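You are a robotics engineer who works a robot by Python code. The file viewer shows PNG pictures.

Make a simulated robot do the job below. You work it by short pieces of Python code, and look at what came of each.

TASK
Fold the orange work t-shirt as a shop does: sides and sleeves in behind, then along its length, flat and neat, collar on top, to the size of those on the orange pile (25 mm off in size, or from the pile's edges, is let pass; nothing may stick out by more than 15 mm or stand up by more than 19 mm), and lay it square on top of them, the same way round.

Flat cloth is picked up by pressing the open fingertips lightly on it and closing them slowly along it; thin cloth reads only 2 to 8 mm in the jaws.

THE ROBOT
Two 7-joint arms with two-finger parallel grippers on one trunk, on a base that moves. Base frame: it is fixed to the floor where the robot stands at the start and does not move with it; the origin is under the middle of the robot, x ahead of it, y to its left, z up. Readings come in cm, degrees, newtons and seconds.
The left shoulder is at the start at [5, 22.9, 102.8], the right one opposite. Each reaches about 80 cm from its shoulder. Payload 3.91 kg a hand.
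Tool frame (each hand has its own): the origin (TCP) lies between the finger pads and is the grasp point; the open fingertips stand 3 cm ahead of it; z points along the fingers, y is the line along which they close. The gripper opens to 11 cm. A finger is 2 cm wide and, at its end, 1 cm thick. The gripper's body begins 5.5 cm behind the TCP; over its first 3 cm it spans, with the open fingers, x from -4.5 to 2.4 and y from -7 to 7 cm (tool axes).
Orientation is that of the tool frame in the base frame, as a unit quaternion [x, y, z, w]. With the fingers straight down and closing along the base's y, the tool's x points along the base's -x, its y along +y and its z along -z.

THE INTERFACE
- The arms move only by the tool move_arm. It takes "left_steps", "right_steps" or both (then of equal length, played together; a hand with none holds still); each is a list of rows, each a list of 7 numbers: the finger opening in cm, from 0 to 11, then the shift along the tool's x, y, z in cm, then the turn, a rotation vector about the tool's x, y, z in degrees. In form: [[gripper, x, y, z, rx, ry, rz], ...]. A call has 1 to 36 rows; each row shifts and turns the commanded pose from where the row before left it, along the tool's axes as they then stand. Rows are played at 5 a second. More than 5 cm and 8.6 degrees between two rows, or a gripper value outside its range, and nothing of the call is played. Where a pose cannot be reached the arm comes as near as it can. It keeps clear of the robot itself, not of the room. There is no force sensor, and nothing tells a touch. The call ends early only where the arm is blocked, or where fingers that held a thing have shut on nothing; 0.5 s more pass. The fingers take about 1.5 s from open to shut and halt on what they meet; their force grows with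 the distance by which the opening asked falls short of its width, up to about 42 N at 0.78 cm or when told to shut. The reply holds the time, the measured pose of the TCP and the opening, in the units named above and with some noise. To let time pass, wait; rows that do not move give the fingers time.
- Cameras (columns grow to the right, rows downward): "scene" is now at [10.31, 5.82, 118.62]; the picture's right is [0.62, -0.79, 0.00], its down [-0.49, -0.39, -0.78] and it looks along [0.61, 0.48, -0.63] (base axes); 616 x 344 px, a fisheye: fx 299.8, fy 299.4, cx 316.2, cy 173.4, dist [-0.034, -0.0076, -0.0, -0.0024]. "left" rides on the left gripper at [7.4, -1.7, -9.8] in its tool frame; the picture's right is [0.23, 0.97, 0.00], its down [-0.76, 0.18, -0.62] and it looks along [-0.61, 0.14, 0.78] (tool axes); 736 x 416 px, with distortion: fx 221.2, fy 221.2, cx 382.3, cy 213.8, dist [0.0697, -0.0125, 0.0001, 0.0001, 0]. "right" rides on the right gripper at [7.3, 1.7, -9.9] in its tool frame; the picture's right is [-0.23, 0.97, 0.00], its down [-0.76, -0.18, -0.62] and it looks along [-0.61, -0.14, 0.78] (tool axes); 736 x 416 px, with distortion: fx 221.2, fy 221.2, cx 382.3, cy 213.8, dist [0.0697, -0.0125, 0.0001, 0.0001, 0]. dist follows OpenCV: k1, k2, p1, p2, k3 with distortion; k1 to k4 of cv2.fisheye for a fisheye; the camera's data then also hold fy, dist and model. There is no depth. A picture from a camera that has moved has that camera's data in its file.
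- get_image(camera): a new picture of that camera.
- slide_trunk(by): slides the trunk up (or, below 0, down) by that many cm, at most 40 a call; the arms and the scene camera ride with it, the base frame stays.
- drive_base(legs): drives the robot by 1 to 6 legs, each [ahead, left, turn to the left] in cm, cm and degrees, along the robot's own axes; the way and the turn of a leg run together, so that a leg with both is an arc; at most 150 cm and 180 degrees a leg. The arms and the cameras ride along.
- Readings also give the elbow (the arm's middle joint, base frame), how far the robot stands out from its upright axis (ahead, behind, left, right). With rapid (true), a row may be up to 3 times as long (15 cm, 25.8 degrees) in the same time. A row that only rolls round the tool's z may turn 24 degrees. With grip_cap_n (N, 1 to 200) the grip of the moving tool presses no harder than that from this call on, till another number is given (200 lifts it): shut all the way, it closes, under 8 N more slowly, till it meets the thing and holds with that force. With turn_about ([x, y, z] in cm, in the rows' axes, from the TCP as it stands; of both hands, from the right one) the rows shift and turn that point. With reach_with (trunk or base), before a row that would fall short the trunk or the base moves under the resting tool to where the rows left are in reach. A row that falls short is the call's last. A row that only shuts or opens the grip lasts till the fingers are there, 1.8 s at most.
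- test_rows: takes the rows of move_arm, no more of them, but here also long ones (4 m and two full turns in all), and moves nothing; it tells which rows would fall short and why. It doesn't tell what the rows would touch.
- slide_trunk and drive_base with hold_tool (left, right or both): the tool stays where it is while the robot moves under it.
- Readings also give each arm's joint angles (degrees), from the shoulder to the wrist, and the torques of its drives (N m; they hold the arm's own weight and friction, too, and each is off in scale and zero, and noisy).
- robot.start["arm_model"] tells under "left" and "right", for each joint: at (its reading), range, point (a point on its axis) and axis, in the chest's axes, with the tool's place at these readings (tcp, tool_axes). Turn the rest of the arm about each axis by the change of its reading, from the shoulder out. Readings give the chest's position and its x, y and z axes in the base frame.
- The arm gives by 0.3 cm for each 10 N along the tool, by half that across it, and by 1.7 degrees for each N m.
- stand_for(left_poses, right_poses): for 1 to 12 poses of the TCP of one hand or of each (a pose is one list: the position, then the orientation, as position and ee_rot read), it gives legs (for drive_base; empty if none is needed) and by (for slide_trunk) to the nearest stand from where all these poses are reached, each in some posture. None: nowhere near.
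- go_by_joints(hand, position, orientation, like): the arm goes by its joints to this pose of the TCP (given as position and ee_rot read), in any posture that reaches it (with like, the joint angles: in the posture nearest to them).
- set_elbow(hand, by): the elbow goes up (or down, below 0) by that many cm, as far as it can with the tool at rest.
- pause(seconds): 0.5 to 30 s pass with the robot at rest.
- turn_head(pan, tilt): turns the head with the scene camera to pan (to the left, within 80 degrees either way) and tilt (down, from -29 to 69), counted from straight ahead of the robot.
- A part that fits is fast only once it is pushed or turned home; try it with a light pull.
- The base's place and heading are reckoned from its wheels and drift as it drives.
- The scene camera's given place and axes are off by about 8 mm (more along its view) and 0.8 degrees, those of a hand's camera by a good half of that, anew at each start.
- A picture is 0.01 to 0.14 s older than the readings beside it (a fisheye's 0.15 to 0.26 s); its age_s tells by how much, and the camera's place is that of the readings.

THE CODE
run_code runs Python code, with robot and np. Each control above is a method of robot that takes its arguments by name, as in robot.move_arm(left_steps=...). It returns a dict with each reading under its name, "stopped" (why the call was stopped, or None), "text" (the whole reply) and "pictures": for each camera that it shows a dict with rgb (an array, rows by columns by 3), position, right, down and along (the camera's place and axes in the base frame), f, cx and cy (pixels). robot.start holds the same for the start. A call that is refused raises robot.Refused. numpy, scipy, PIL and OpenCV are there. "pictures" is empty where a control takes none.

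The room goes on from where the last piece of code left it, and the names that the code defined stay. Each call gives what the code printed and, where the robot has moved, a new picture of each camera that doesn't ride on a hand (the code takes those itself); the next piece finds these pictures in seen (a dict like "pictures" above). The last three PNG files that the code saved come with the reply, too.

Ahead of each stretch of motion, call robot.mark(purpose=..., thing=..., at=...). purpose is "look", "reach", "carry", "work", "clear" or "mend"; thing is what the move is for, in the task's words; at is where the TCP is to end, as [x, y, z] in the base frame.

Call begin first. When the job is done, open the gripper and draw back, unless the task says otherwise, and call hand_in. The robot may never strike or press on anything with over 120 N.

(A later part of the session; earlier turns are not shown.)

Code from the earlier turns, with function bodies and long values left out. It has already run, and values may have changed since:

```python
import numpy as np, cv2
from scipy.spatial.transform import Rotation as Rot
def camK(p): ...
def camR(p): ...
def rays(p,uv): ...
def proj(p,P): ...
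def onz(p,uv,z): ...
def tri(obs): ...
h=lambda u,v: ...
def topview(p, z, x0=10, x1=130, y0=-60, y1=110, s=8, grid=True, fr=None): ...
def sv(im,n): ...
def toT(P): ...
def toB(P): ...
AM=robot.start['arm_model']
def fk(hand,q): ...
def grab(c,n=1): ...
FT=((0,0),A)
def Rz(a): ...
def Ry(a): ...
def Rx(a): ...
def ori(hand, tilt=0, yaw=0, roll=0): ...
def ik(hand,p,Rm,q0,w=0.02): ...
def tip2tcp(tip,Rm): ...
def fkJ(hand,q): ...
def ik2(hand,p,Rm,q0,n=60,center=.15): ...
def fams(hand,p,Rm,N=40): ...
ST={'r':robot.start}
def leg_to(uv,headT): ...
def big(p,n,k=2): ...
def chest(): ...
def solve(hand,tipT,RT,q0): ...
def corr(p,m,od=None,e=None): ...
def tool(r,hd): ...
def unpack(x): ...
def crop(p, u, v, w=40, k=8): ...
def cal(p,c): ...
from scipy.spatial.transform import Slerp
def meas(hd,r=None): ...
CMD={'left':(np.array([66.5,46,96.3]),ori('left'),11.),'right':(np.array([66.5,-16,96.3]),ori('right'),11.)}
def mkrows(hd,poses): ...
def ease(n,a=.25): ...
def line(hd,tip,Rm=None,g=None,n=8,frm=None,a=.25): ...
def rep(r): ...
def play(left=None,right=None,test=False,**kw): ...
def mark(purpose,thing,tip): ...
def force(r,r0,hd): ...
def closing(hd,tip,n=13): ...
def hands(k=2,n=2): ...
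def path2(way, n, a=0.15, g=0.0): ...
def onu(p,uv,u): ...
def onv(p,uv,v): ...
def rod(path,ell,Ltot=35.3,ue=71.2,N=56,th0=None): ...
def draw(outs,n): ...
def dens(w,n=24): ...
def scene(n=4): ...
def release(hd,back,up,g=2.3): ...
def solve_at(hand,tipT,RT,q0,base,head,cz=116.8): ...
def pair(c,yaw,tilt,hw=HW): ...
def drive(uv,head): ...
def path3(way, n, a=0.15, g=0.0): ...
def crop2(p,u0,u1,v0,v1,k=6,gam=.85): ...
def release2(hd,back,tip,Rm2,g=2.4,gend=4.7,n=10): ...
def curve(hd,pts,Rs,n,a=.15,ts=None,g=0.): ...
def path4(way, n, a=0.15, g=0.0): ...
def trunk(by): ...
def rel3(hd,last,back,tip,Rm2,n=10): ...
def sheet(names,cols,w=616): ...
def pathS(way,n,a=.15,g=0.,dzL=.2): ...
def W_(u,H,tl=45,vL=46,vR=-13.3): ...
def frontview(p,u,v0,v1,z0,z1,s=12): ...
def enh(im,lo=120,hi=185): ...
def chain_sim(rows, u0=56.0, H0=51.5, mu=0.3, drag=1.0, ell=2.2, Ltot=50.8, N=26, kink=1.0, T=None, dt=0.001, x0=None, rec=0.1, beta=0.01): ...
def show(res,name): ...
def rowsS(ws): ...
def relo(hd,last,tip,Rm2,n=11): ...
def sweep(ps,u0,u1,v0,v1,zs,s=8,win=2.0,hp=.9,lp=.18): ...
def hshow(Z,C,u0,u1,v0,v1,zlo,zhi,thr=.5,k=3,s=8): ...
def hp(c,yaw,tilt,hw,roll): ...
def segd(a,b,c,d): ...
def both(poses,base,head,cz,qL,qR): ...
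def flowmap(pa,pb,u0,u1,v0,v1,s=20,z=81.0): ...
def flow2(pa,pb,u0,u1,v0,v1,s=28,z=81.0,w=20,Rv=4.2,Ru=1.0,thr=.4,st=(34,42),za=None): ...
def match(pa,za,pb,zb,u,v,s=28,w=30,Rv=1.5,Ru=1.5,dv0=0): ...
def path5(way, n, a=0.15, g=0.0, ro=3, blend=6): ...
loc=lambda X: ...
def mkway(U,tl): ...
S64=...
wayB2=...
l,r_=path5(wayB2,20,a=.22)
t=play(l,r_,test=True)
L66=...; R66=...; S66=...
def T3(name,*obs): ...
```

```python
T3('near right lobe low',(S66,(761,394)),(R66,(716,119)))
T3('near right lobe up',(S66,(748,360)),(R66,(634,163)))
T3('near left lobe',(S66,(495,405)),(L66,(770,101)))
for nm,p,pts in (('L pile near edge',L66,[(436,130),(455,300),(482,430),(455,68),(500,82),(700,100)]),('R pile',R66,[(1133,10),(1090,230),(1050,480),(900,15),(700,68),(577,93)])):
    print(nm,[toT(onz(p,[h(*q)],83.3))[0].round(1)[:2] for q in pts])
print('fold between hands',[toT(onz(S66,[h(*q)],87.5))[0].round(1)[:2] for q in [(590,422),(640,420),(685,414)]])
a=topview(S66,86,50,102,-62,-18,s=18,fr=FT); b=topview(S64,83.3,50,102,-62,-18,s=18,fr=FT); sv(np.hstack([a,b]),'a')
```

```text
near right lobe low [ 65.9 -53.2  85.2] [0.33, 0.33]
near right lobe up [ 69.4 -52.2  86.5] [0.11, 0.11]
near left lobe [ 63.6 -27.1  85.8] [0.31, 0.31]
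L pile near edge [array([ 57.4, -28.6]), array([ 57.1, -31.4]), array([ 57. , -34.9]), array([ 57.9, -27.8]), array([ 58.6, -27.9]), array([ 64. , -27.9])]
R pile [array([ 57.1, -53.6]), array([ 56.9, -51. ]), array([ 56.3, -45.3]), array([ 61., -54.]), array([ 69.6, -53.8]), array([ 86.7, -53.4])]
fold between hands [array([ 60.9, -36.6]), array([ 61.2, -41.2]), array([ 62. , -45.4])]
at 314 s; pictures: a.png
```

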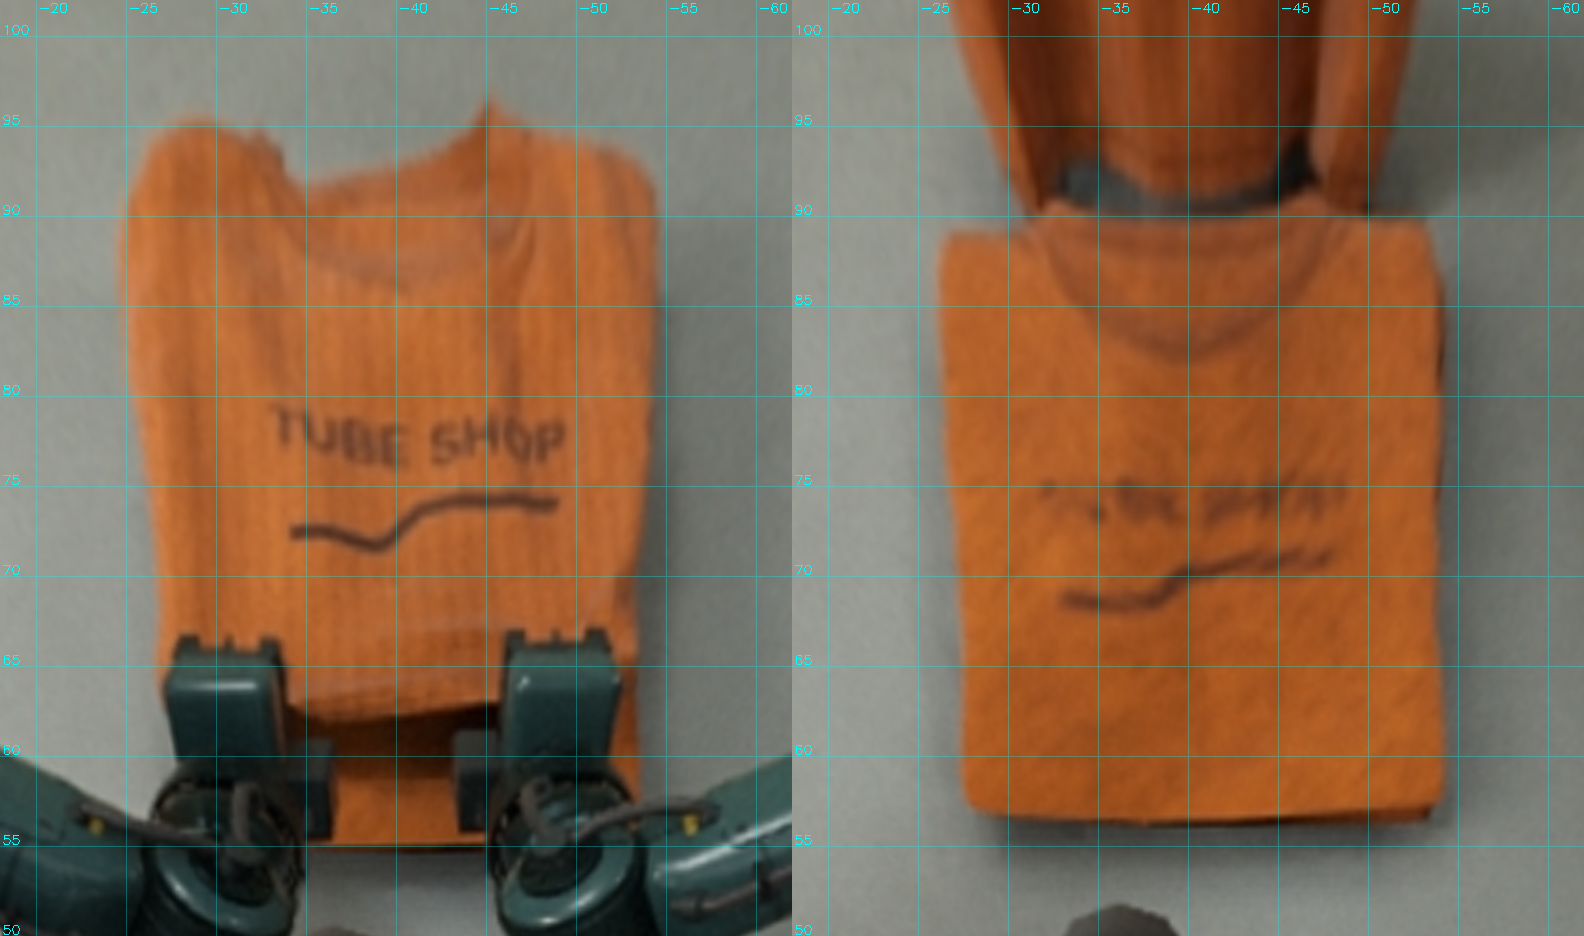

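```python
wayC=[[63.5,-40.4,86.6,.7,58,6.8,.45],[61.5,-40.95,85.9,.5,58,6.8,.45],[59.3,-41.2,85.45,.3,58,6.8,.45]]
l,r_=path5(wayC,8,a=.3); t=play(l,r_,test=True)
if 'every row' in t['text']:
    r=play(l,r_)
    S67=scene(); big(S67,'s',2); L67,R67=hands()
    a=topview(S67,86,50,102,-62,-18,s=18,fr=FT); b=topview(S64,83.3,50,102,-62,-18,s=18,fr=FT); sv(np.hstack([a,b]),'a')
```

```text
every row is in reach
t 316.0 stopped None chest z 119.56
  left tip [ 59.62 -34.05  85.47] err [ 0.36  0.35 -0.21] rot [-0.  -0.5 -0.4] g 0.53 q [74, 19, -127, 122, -1, -94, 34] tq [10.1, -1.37, 3.96, 2.62, -0.3, -0.39, 0.04]
  right tip [ 59.75 -47.5   84.98] err [ 0.42  0.5  -0.24] rot [ 0.2 -1.1  0.3] g 0.67 q [69, 26, -124, 124, -7, -95, 30] tq [7.6, 1.23, 2.33, 2.63, -0.3, -0.41, 0.12]
at 316 s; pictures: scene, l.png, r.png, a.png
```

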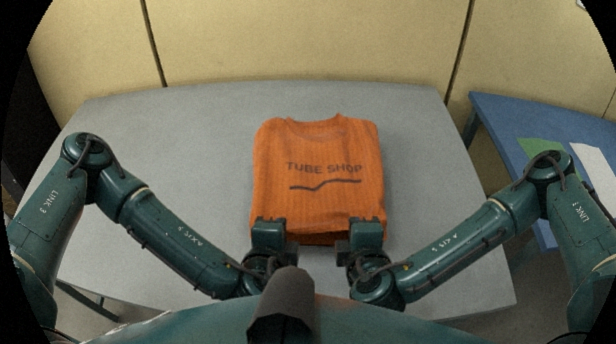

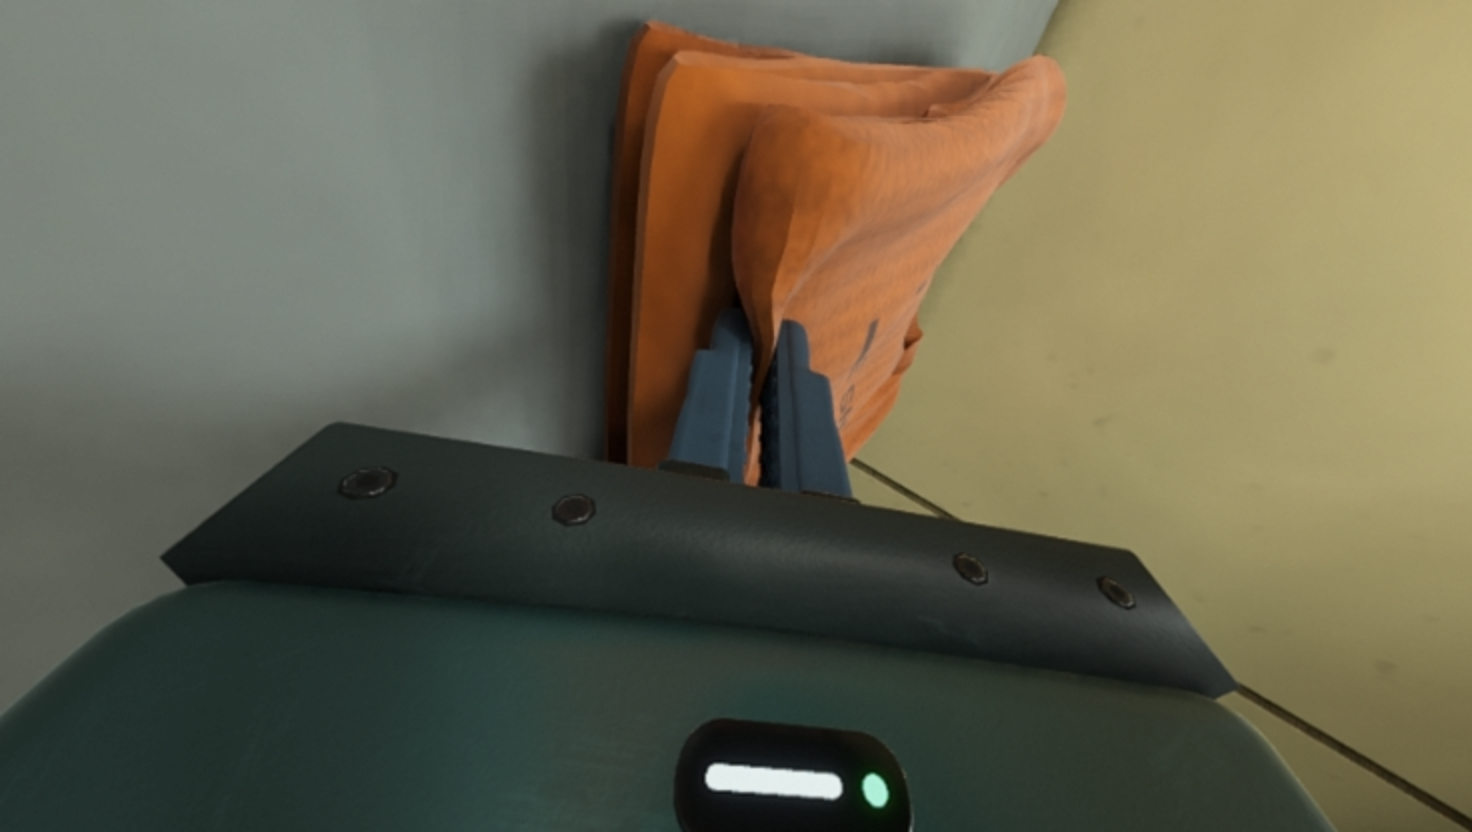

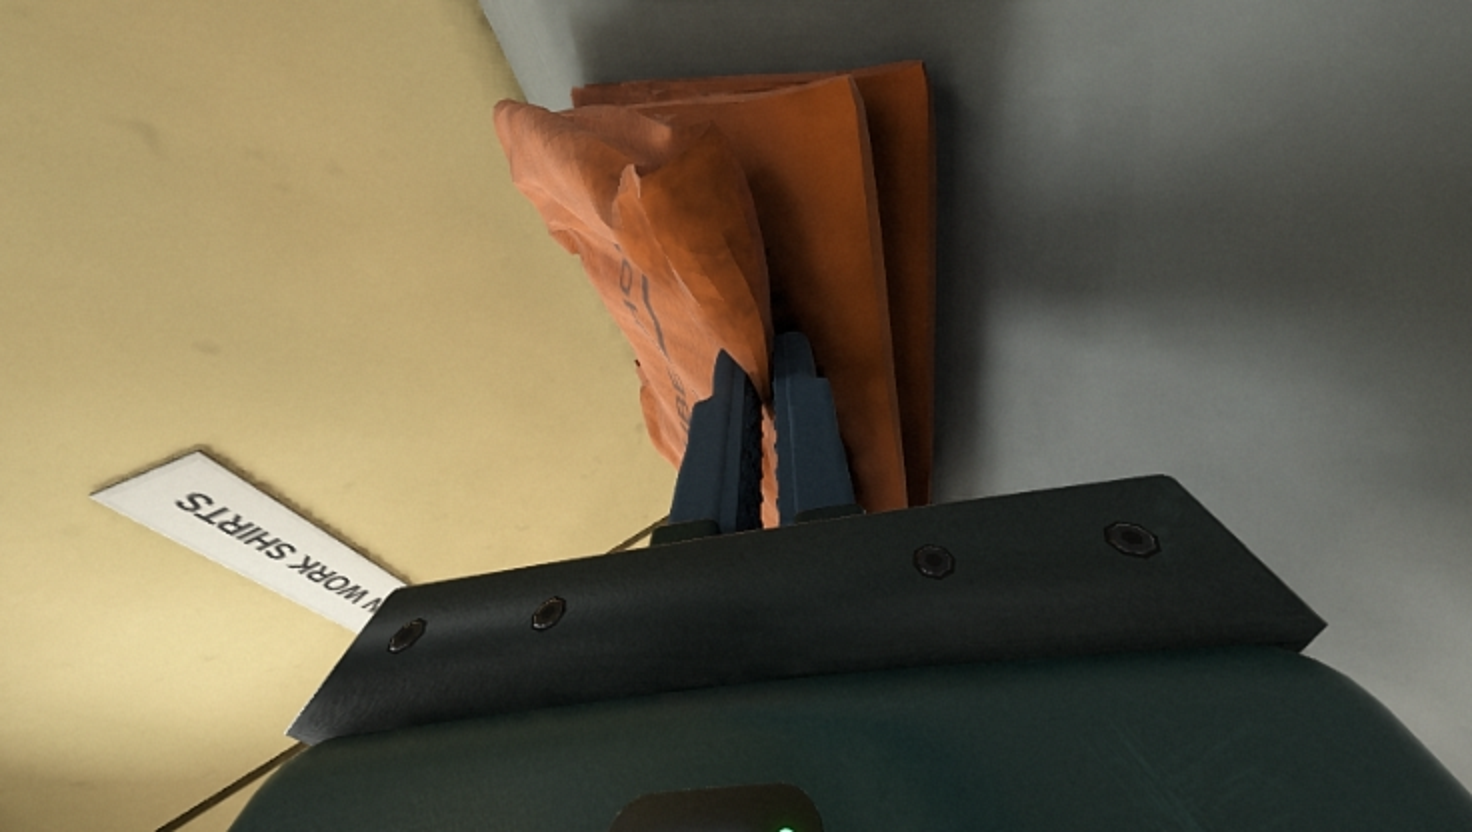

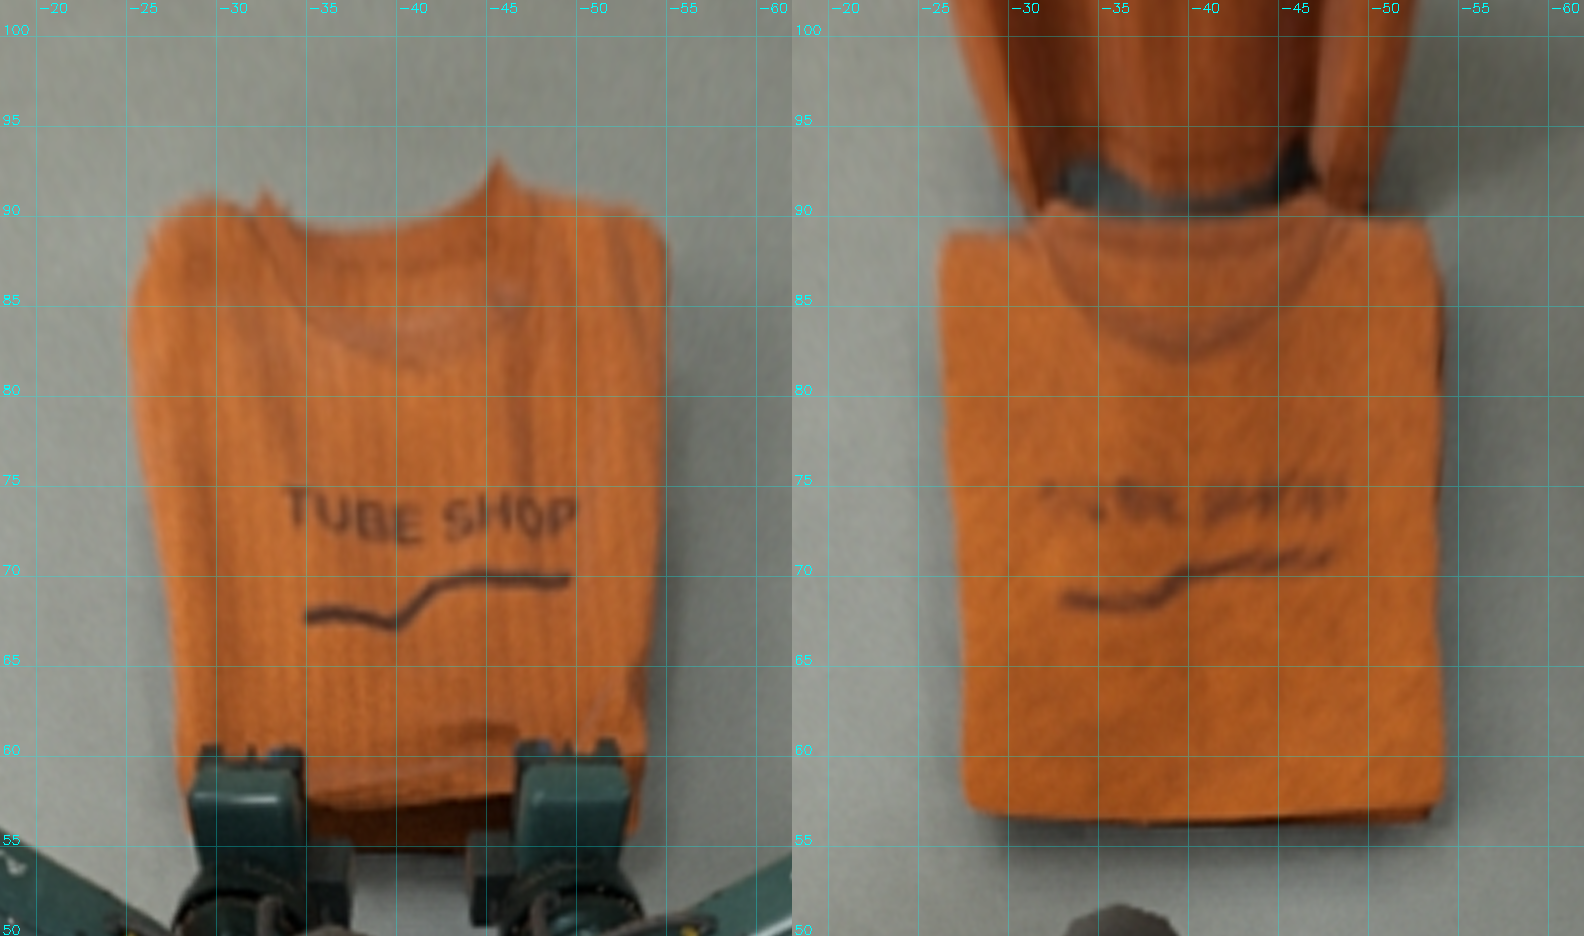

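```python
def rel2(hd,du,end,Rm2):
    t,Rm,_=CMD[hd]; t1=t+[du,0,0]
    out=[(t+[du*.4,0,0],Rm,0.),(t1,Rm,0.),(t1+[0,0,.15],Rm,1.3),(t1+[-.1,0,.45],Rm,2.0),(t1+[-.8,0,.6],Rm,2.1),(t1+[-2.0,0,.7],Rm,2.1),(t1+[-3.4,0,.9],Rm,2.1),(t1+[-4.8,0,1.4],Rm,2.1)]
    return out+[(out[-1][0]+(np.array(end)-out[-1][0])*s,Slerp([0,1],Rot.from_matrix([Rm,Rm2]))(s).as_matrix(),2.1) for s in (.35,.65,.88,1)]
l=rel2('left',-.25,[52.8,-33.6,90.2],ori('left',50,.3,-3)); r_=rel2('right',-.8,[52.8,-48.4,89.8],ori('right',50,.3,3))
t=play(l,r_,test=True)
if 'every row' in t['text']:
    mark('clear','orange work t-shirt',[52.8,-41,90])
    r=play(l,r_)
    S68=scene(); big(S68,'s',2); L68,R68=hands()
    a=topview(S68,86,50,102,-62,-18,s=18,fr=FT); b=topview(S64,83.3,50,102,-62,-18,s=18,fr=FT); sv(np.hstack([a,b]),'a')
```

```text
every row is in reach
t 318.8 stopped None chest z 119.54
  left tip [ 53.17 -33.16  89.95] err [ 0.37  0.44 -0.25] rot [-0.5 -0.7 -0.7] g 2.07 q [76, 22, -121, 139, 9, -103, 31] tq [9.78, -1.31, 4.03, 2.05, -0.62, -0.45, 0.0]
  right tip [ 53.11 -47.94  89.51] err [ 0.31  0.46 -0.29] rot [ 0.1 -1.   0.2] g 1.96 q [66, 29, -116, 140, 1, -106, 23] tq [8.28, 0.8, 3.19, 2.73, -0.84, -0.41, 0.06]
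at 319 s; pictures: scene, l.png, r.png, a.png
```

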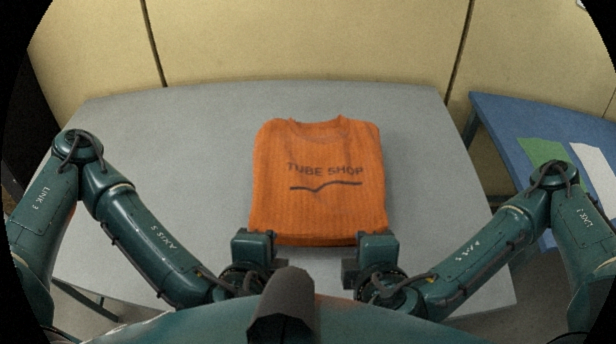

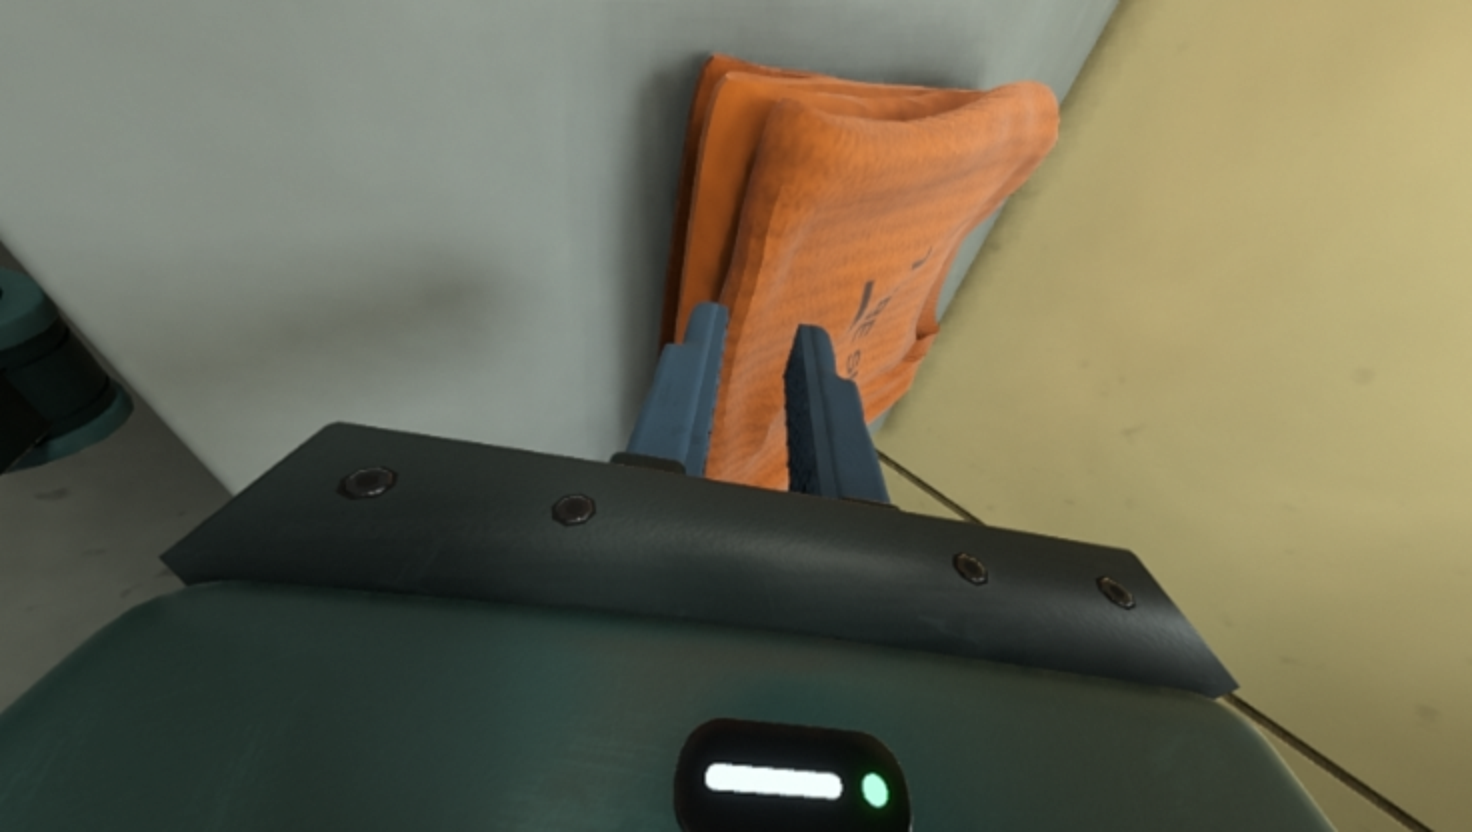

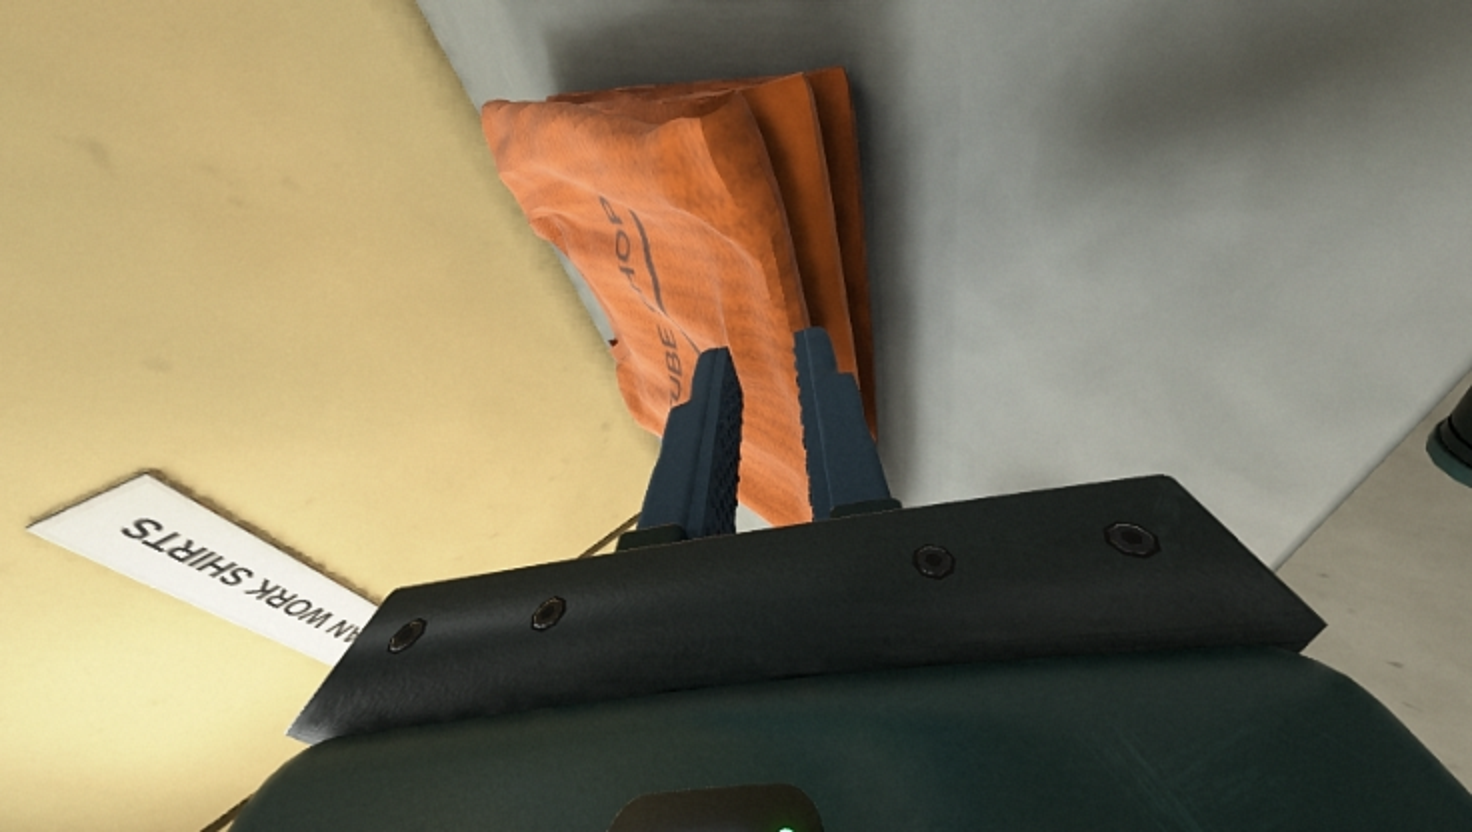

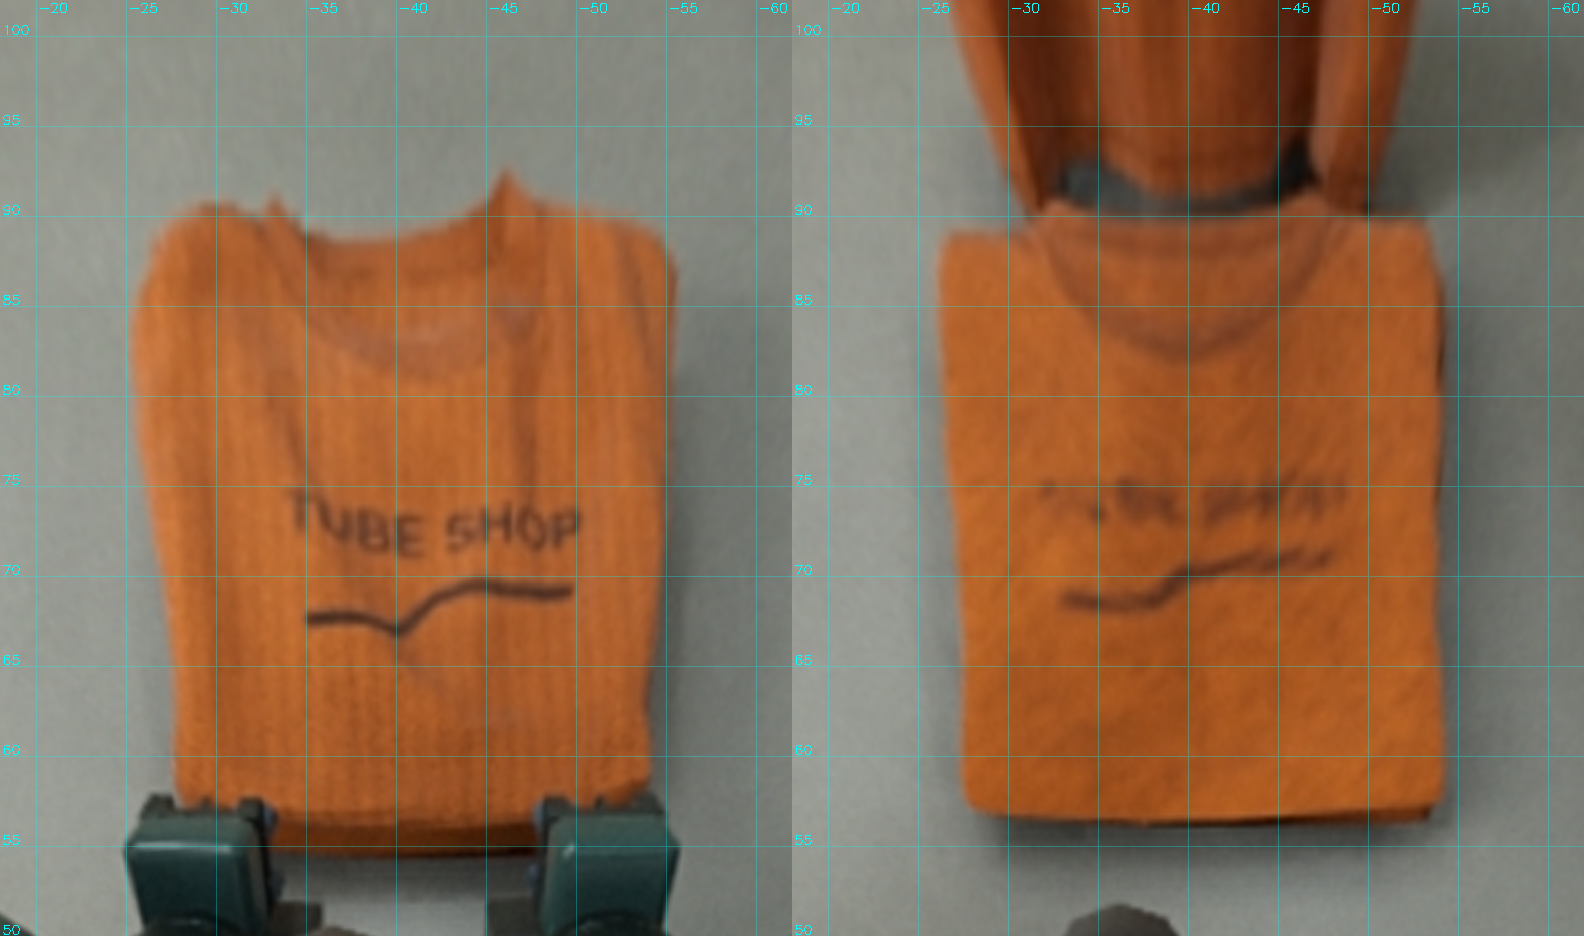

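```python
S68=scene(8); L68=cal(grab('left',4),'left'); R68=cal(grab('right',4),'right')
sv(crop2(S68,480,790,215,505,k=8),'a'); sv(crop2(L68,660,1080,40,500,k=6),'b'); sv(crop2(R68,460,880,50,530,k=6),'c')
print(toT(L68['position']),toT(R68['position']),toT(S68['position']))
```

```text
[ 42.92 -25.84  96.74] [ 42.85 -55.87  95.95] [ 29.78 -41.29 133.35]
at 319 s; pictures: a.png, b.png, c.png
```

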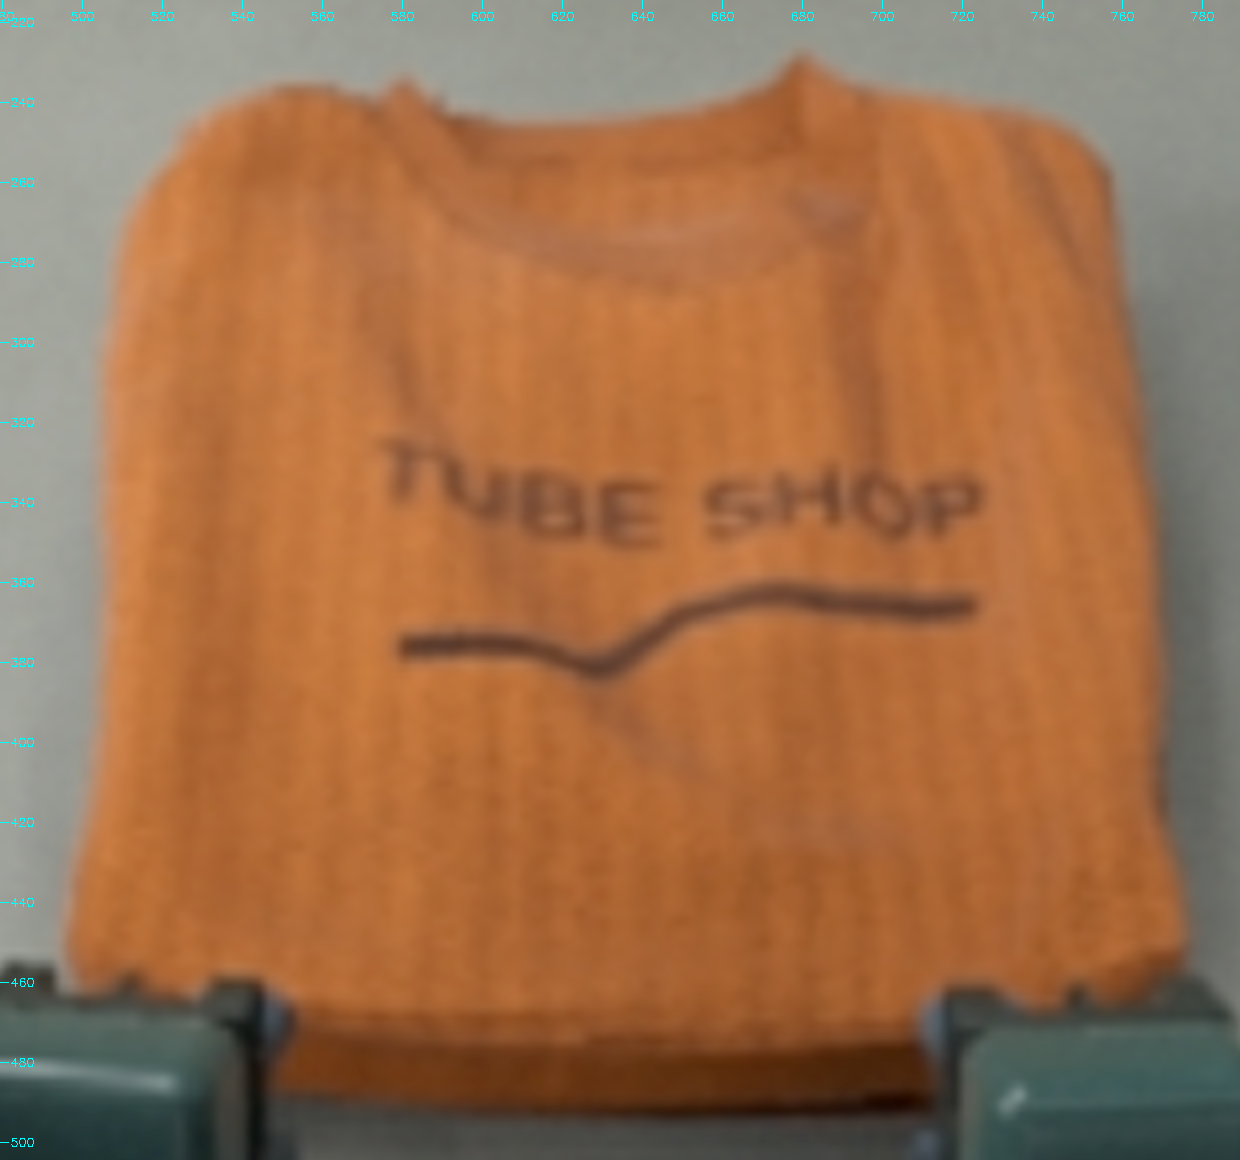

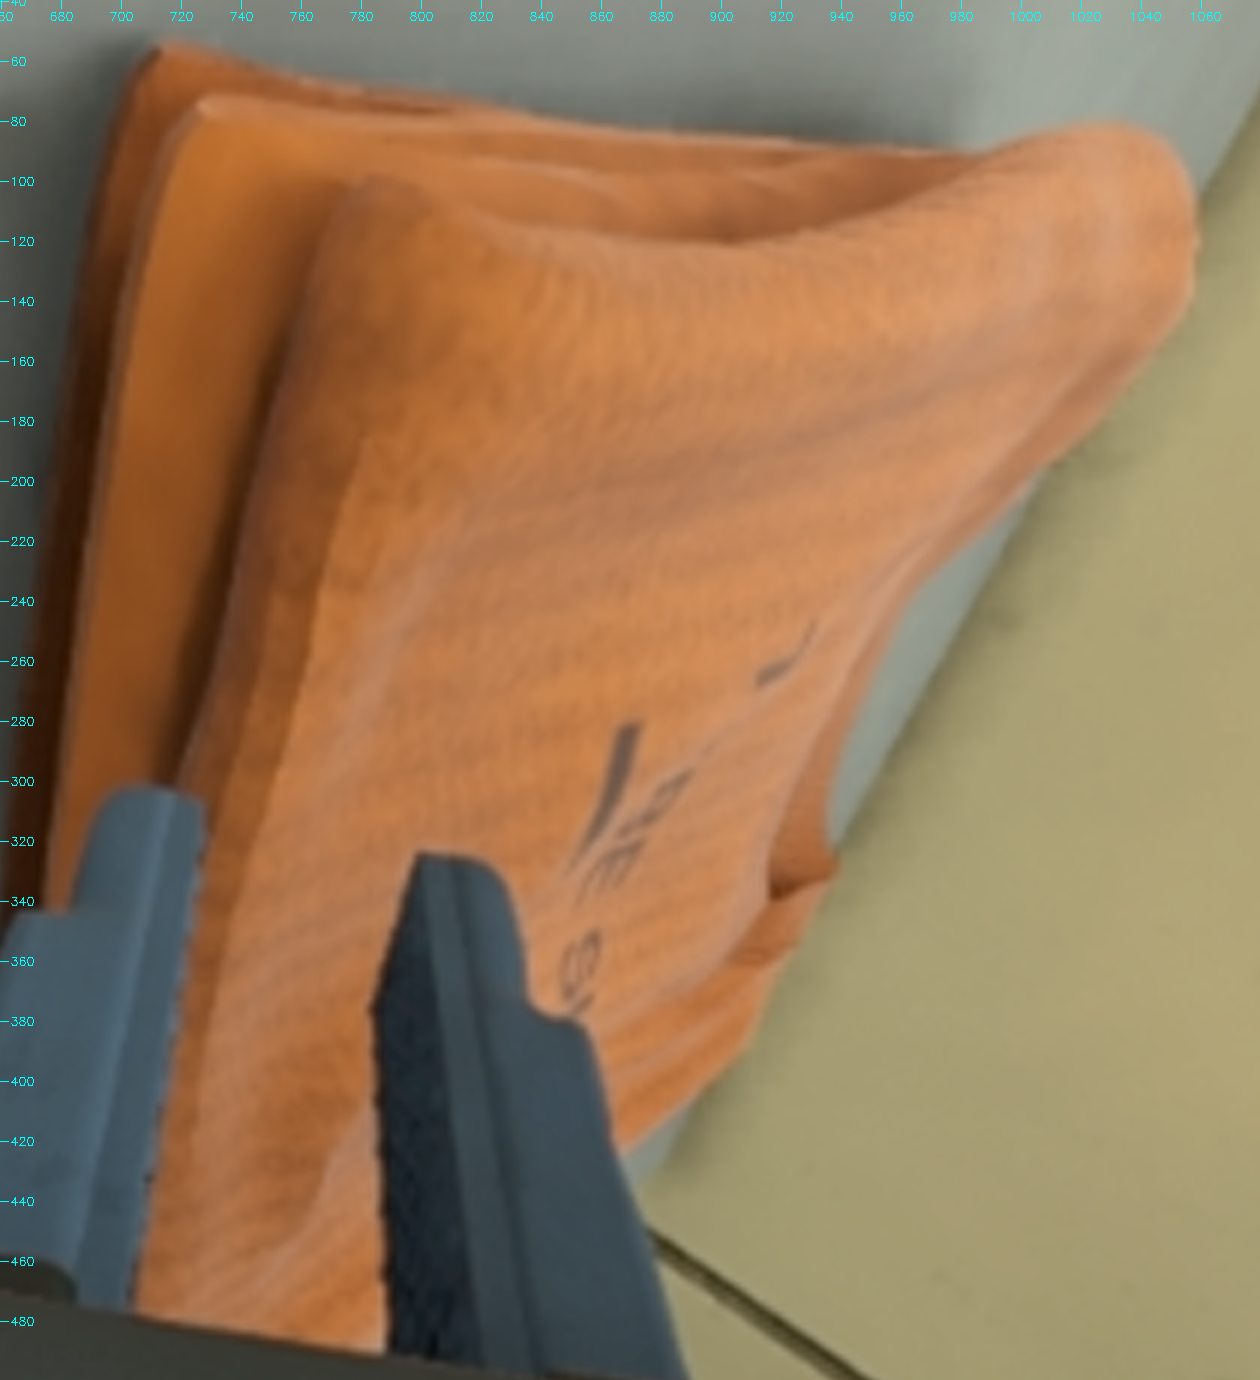

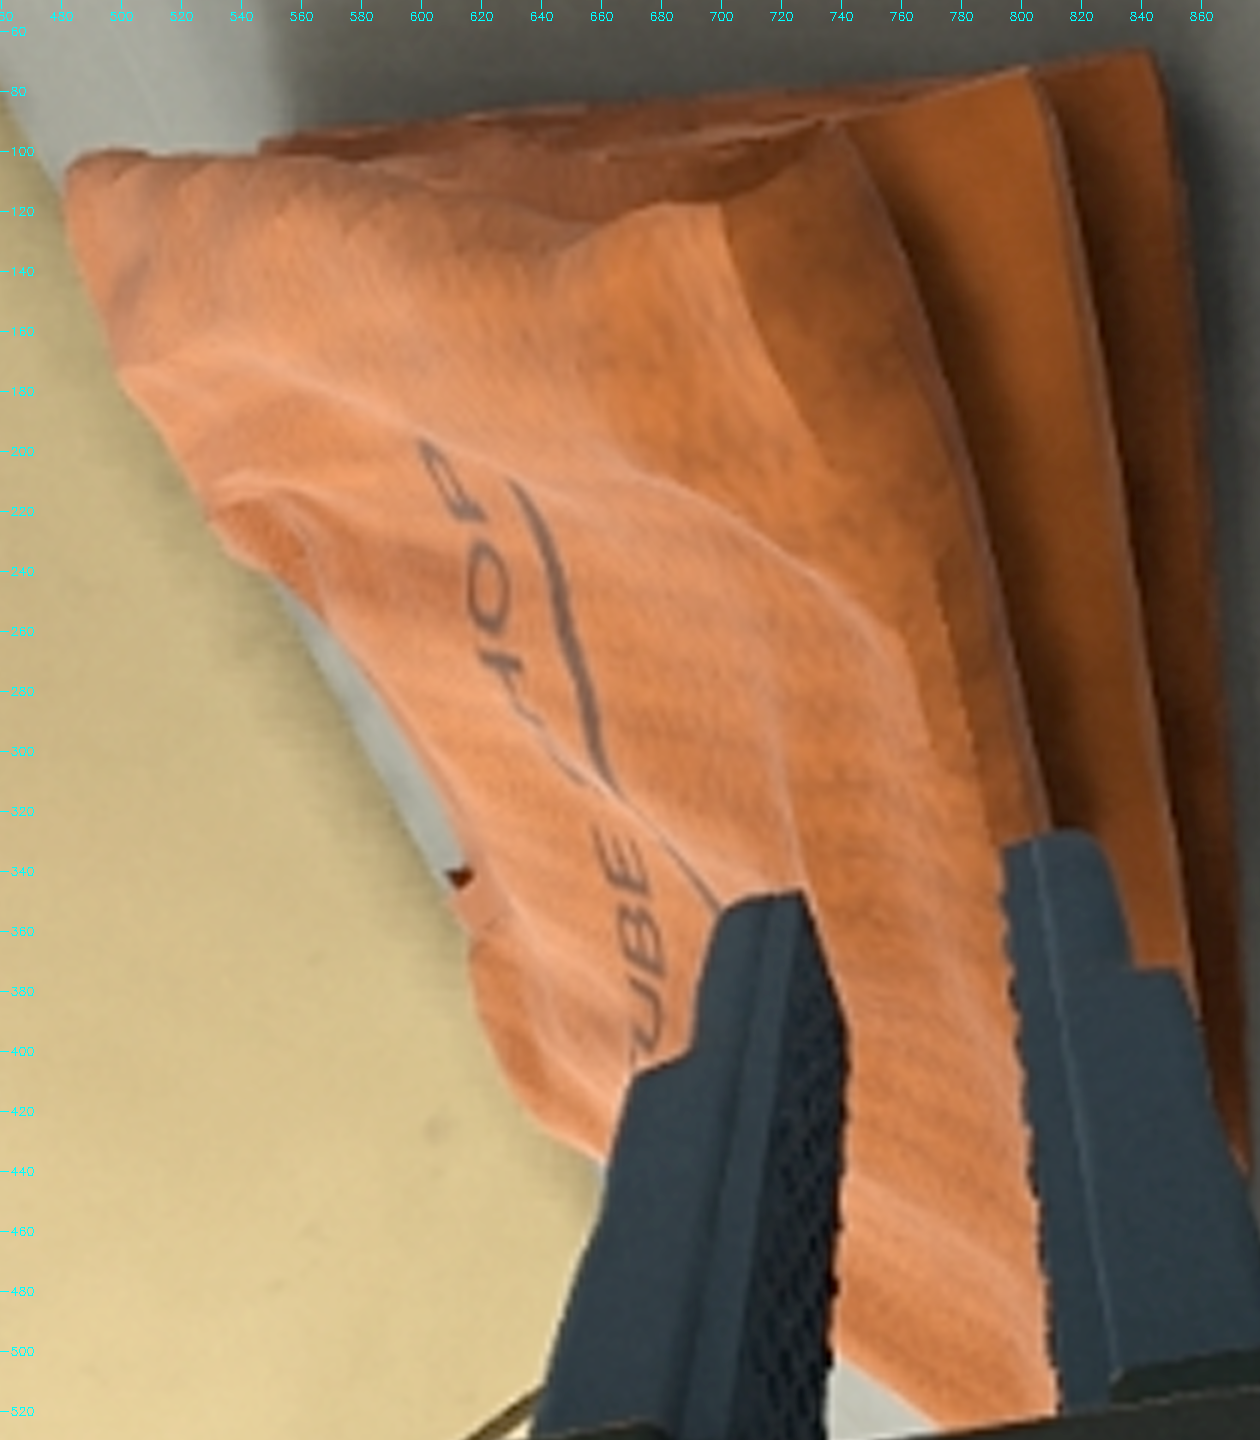

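```python
T3('wave L end',(S68,(580,376)),(L68,(870,281)))
T3('wave R end',(S68,(723,366)),(R68,(631,210)))
T3('T top-left',(S68,(575,326)),(L68,(931,247)))
T3('T foot',(S68,(580,339)),(L68,(912,267)))
T3('B',(S68,(618,342)),(L68,(881,305)),(R68,(672,364)))
T3('E',(S68,(637,343)),(L68,(864,328)),(R68,(666,338)))
T3('S',(S68,(662,341)),(L68,(852,359)),(R68,(645,299)))
T3('O',(S68,(699,340)),(R68,(622,243)))
T3('P top right',(S68,(724,337)),(R68,(603,198)))
T3('R collar tip',(S68,(680,229)),(L68,(938,328)),(R68,(540,238)))
T3('L collar tip',(S68,(581,235)),(R68,(610,342)))
T3('near right lobe top',(S68,(772,450)),(R68,(700,119)))
T3('near right lobe low',(S68,(776,458)),(R68,(737,90)))
T3('near left lobe',(S68,(497,455)),(L68,(782,99)))
T3('R shoulder outer',(S68,(757,258)),(R68,(495,100)))
T3('R shoulder ridge',(S68,(728,244)),(R68,(500,175)))
T3('L shoulder outer',(S68,(518,257)),(L68,(1035,81)))
T3('L shoulder top',(S68,(535,243)),(L68,(1058,120)),(R68,(638,424)))
T3('L shoulder top2',(S68,(550,236)),(L68,(1052,142)),(R68,(626,410)))
a=frontview(L68,86,-60,-20,74,94,s=28); b=frontview(R68,86,-60,-20,74,94,s=28); sv(np.vstack([a,b]),'a')
```

```text
wave L end [ 66.7 -35.1  87.3] [0.17, 0.17]
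wave R end [ 69.6 -49.8  85.4] [0.08, 0.08]
T top-left [ 73.2 -34.1  87.7] [0.24, 0.24]
T foot [ 71.1 -34.8  87.8] [0.13, 0.13]
B [ 72.3 -38.5  86.2] [0.3, 0.5, 0.31]
E [ 72.5 -40.6  85.8] [0.21, 0.38, 0.31]
S [ 73.  -43.5  85.7] [0.15, 0.31, 0.2]
O [ 73.2 -47.4  85.4] [0.07, 0.07]
P top right [ 73.8 -50.1  85.2] [0.21, 0.21]
R collar tip [ 91.4 -45.7  86.6] [0.33, 0.48, 0.5]
L collar tip [ 92.3 -33.2  84.8] [0.02, 0.02]
near right lobe top [ 59.  -53.7  85.9] [0.04, 0.04]
near right lobe low [ 58.9 -54.3  84.3] [0.15, 0.15]
near left lobe [ 58.4 -27.7  85.2] [0.06, 0.06]
R shoulder outer [ 87.8 -55.6  84.9] [0.3, 0.3]
R shoulder ridge [ 87.3 -51.5  87.4] [0.31, 0.31]
L shoulder outer [ 87.5 -25.4  85.1] [0.1, 0.1]
L shoulder top [ 85.5 -27.3  88.3] [1.16, 0.43, 0.83]
L shoulder top2 [ 86.9 -28.7  88.4] [1.33, 0.64, 0.81]
at 319 s; pictures: a.png
```

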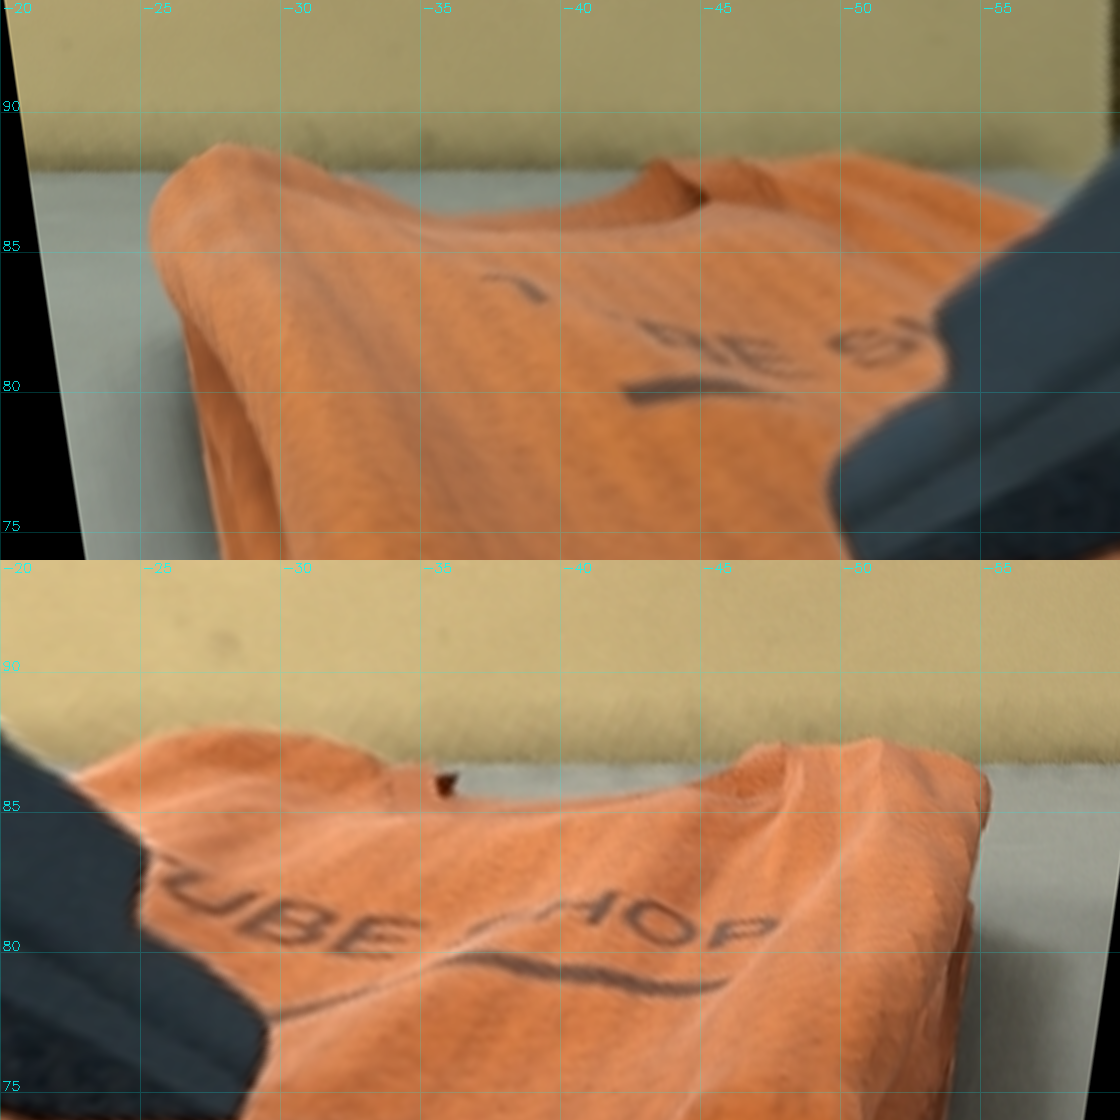

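```python
def side(hd,p,rho,yaw=0):
    # fingers point inward, pitched down by p; rho=0 camera on far side, 90 on top, 180 on near side
    s=1 if hd=='left' else -1
    return ori(hd,90-p,-s*90+s*yaw,0)@Rz(s*rho*1.0)
for hd in ('left','right'):
    for rho in (0,90): print(hd,rho,side(hd,20,rho).T.round(2).tolist())
base=toT(np.array(ST['r']['chest position']))[:2]; print(base)
rng=np.random.default_rng(0)
def sols(hd,tip,Rm,base,cz,head=1.2,n=40):
    lim=np.array(AM[hd]['range']); out=[]
    q00=np.array(ST['r'][hd+'_joint angles'])
    for k in range(n):
        q0=q00 if k==0 else (lim[:,0]+(lim[:,1]-lim[:,0])*rng.uniform(.15,.85,7))
        res=solve_at(hd,np.array(tip,float),Rm,q0,base,head,cz); out.append(res)
    return out
print(sols('left',[85,-27.5,86],side('left',20,0),base,119.5,n=2))
```

```text
left 0 [[1.0, 0.0, -0.0], [0.0, -0.34, 0.94], [0.0, -0.94, -0.34]]
left 90 [[0.0, -0.34, 0.94], [-1.0, -0.0, 0.0], [0.0, -0.94, -0.34]]
right 0 [[1.0, -0.0, -0.0], [-0.0, -0.34, -0.94], [0.0, 0.94, -0.34]]
right 90 [[0.0, 0.34, 0.94], [1.0, -0.0, -0.0], [0.0, 0.94, -0.34]]
[ 18.34 -40.35]
[(array([ 66.62,  10.48, -77.71,   5.76, -30.21,  83.97, -22.69]), np.float64(5.969259016350929), np.float64(3.7634911215195697), array([ 33.47,  26.61, -11.85])), (array([  67.81,    8.73, -129.18,    2.  ,   22.18,   87.96,  -24.09]), np.float64(6.5733116777246225), np.float64(2.6424196164498426e-10), array([ 33.11,  26.07, -12.84]))]
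at 319 s; pictures: none, as the robot has not moved
```

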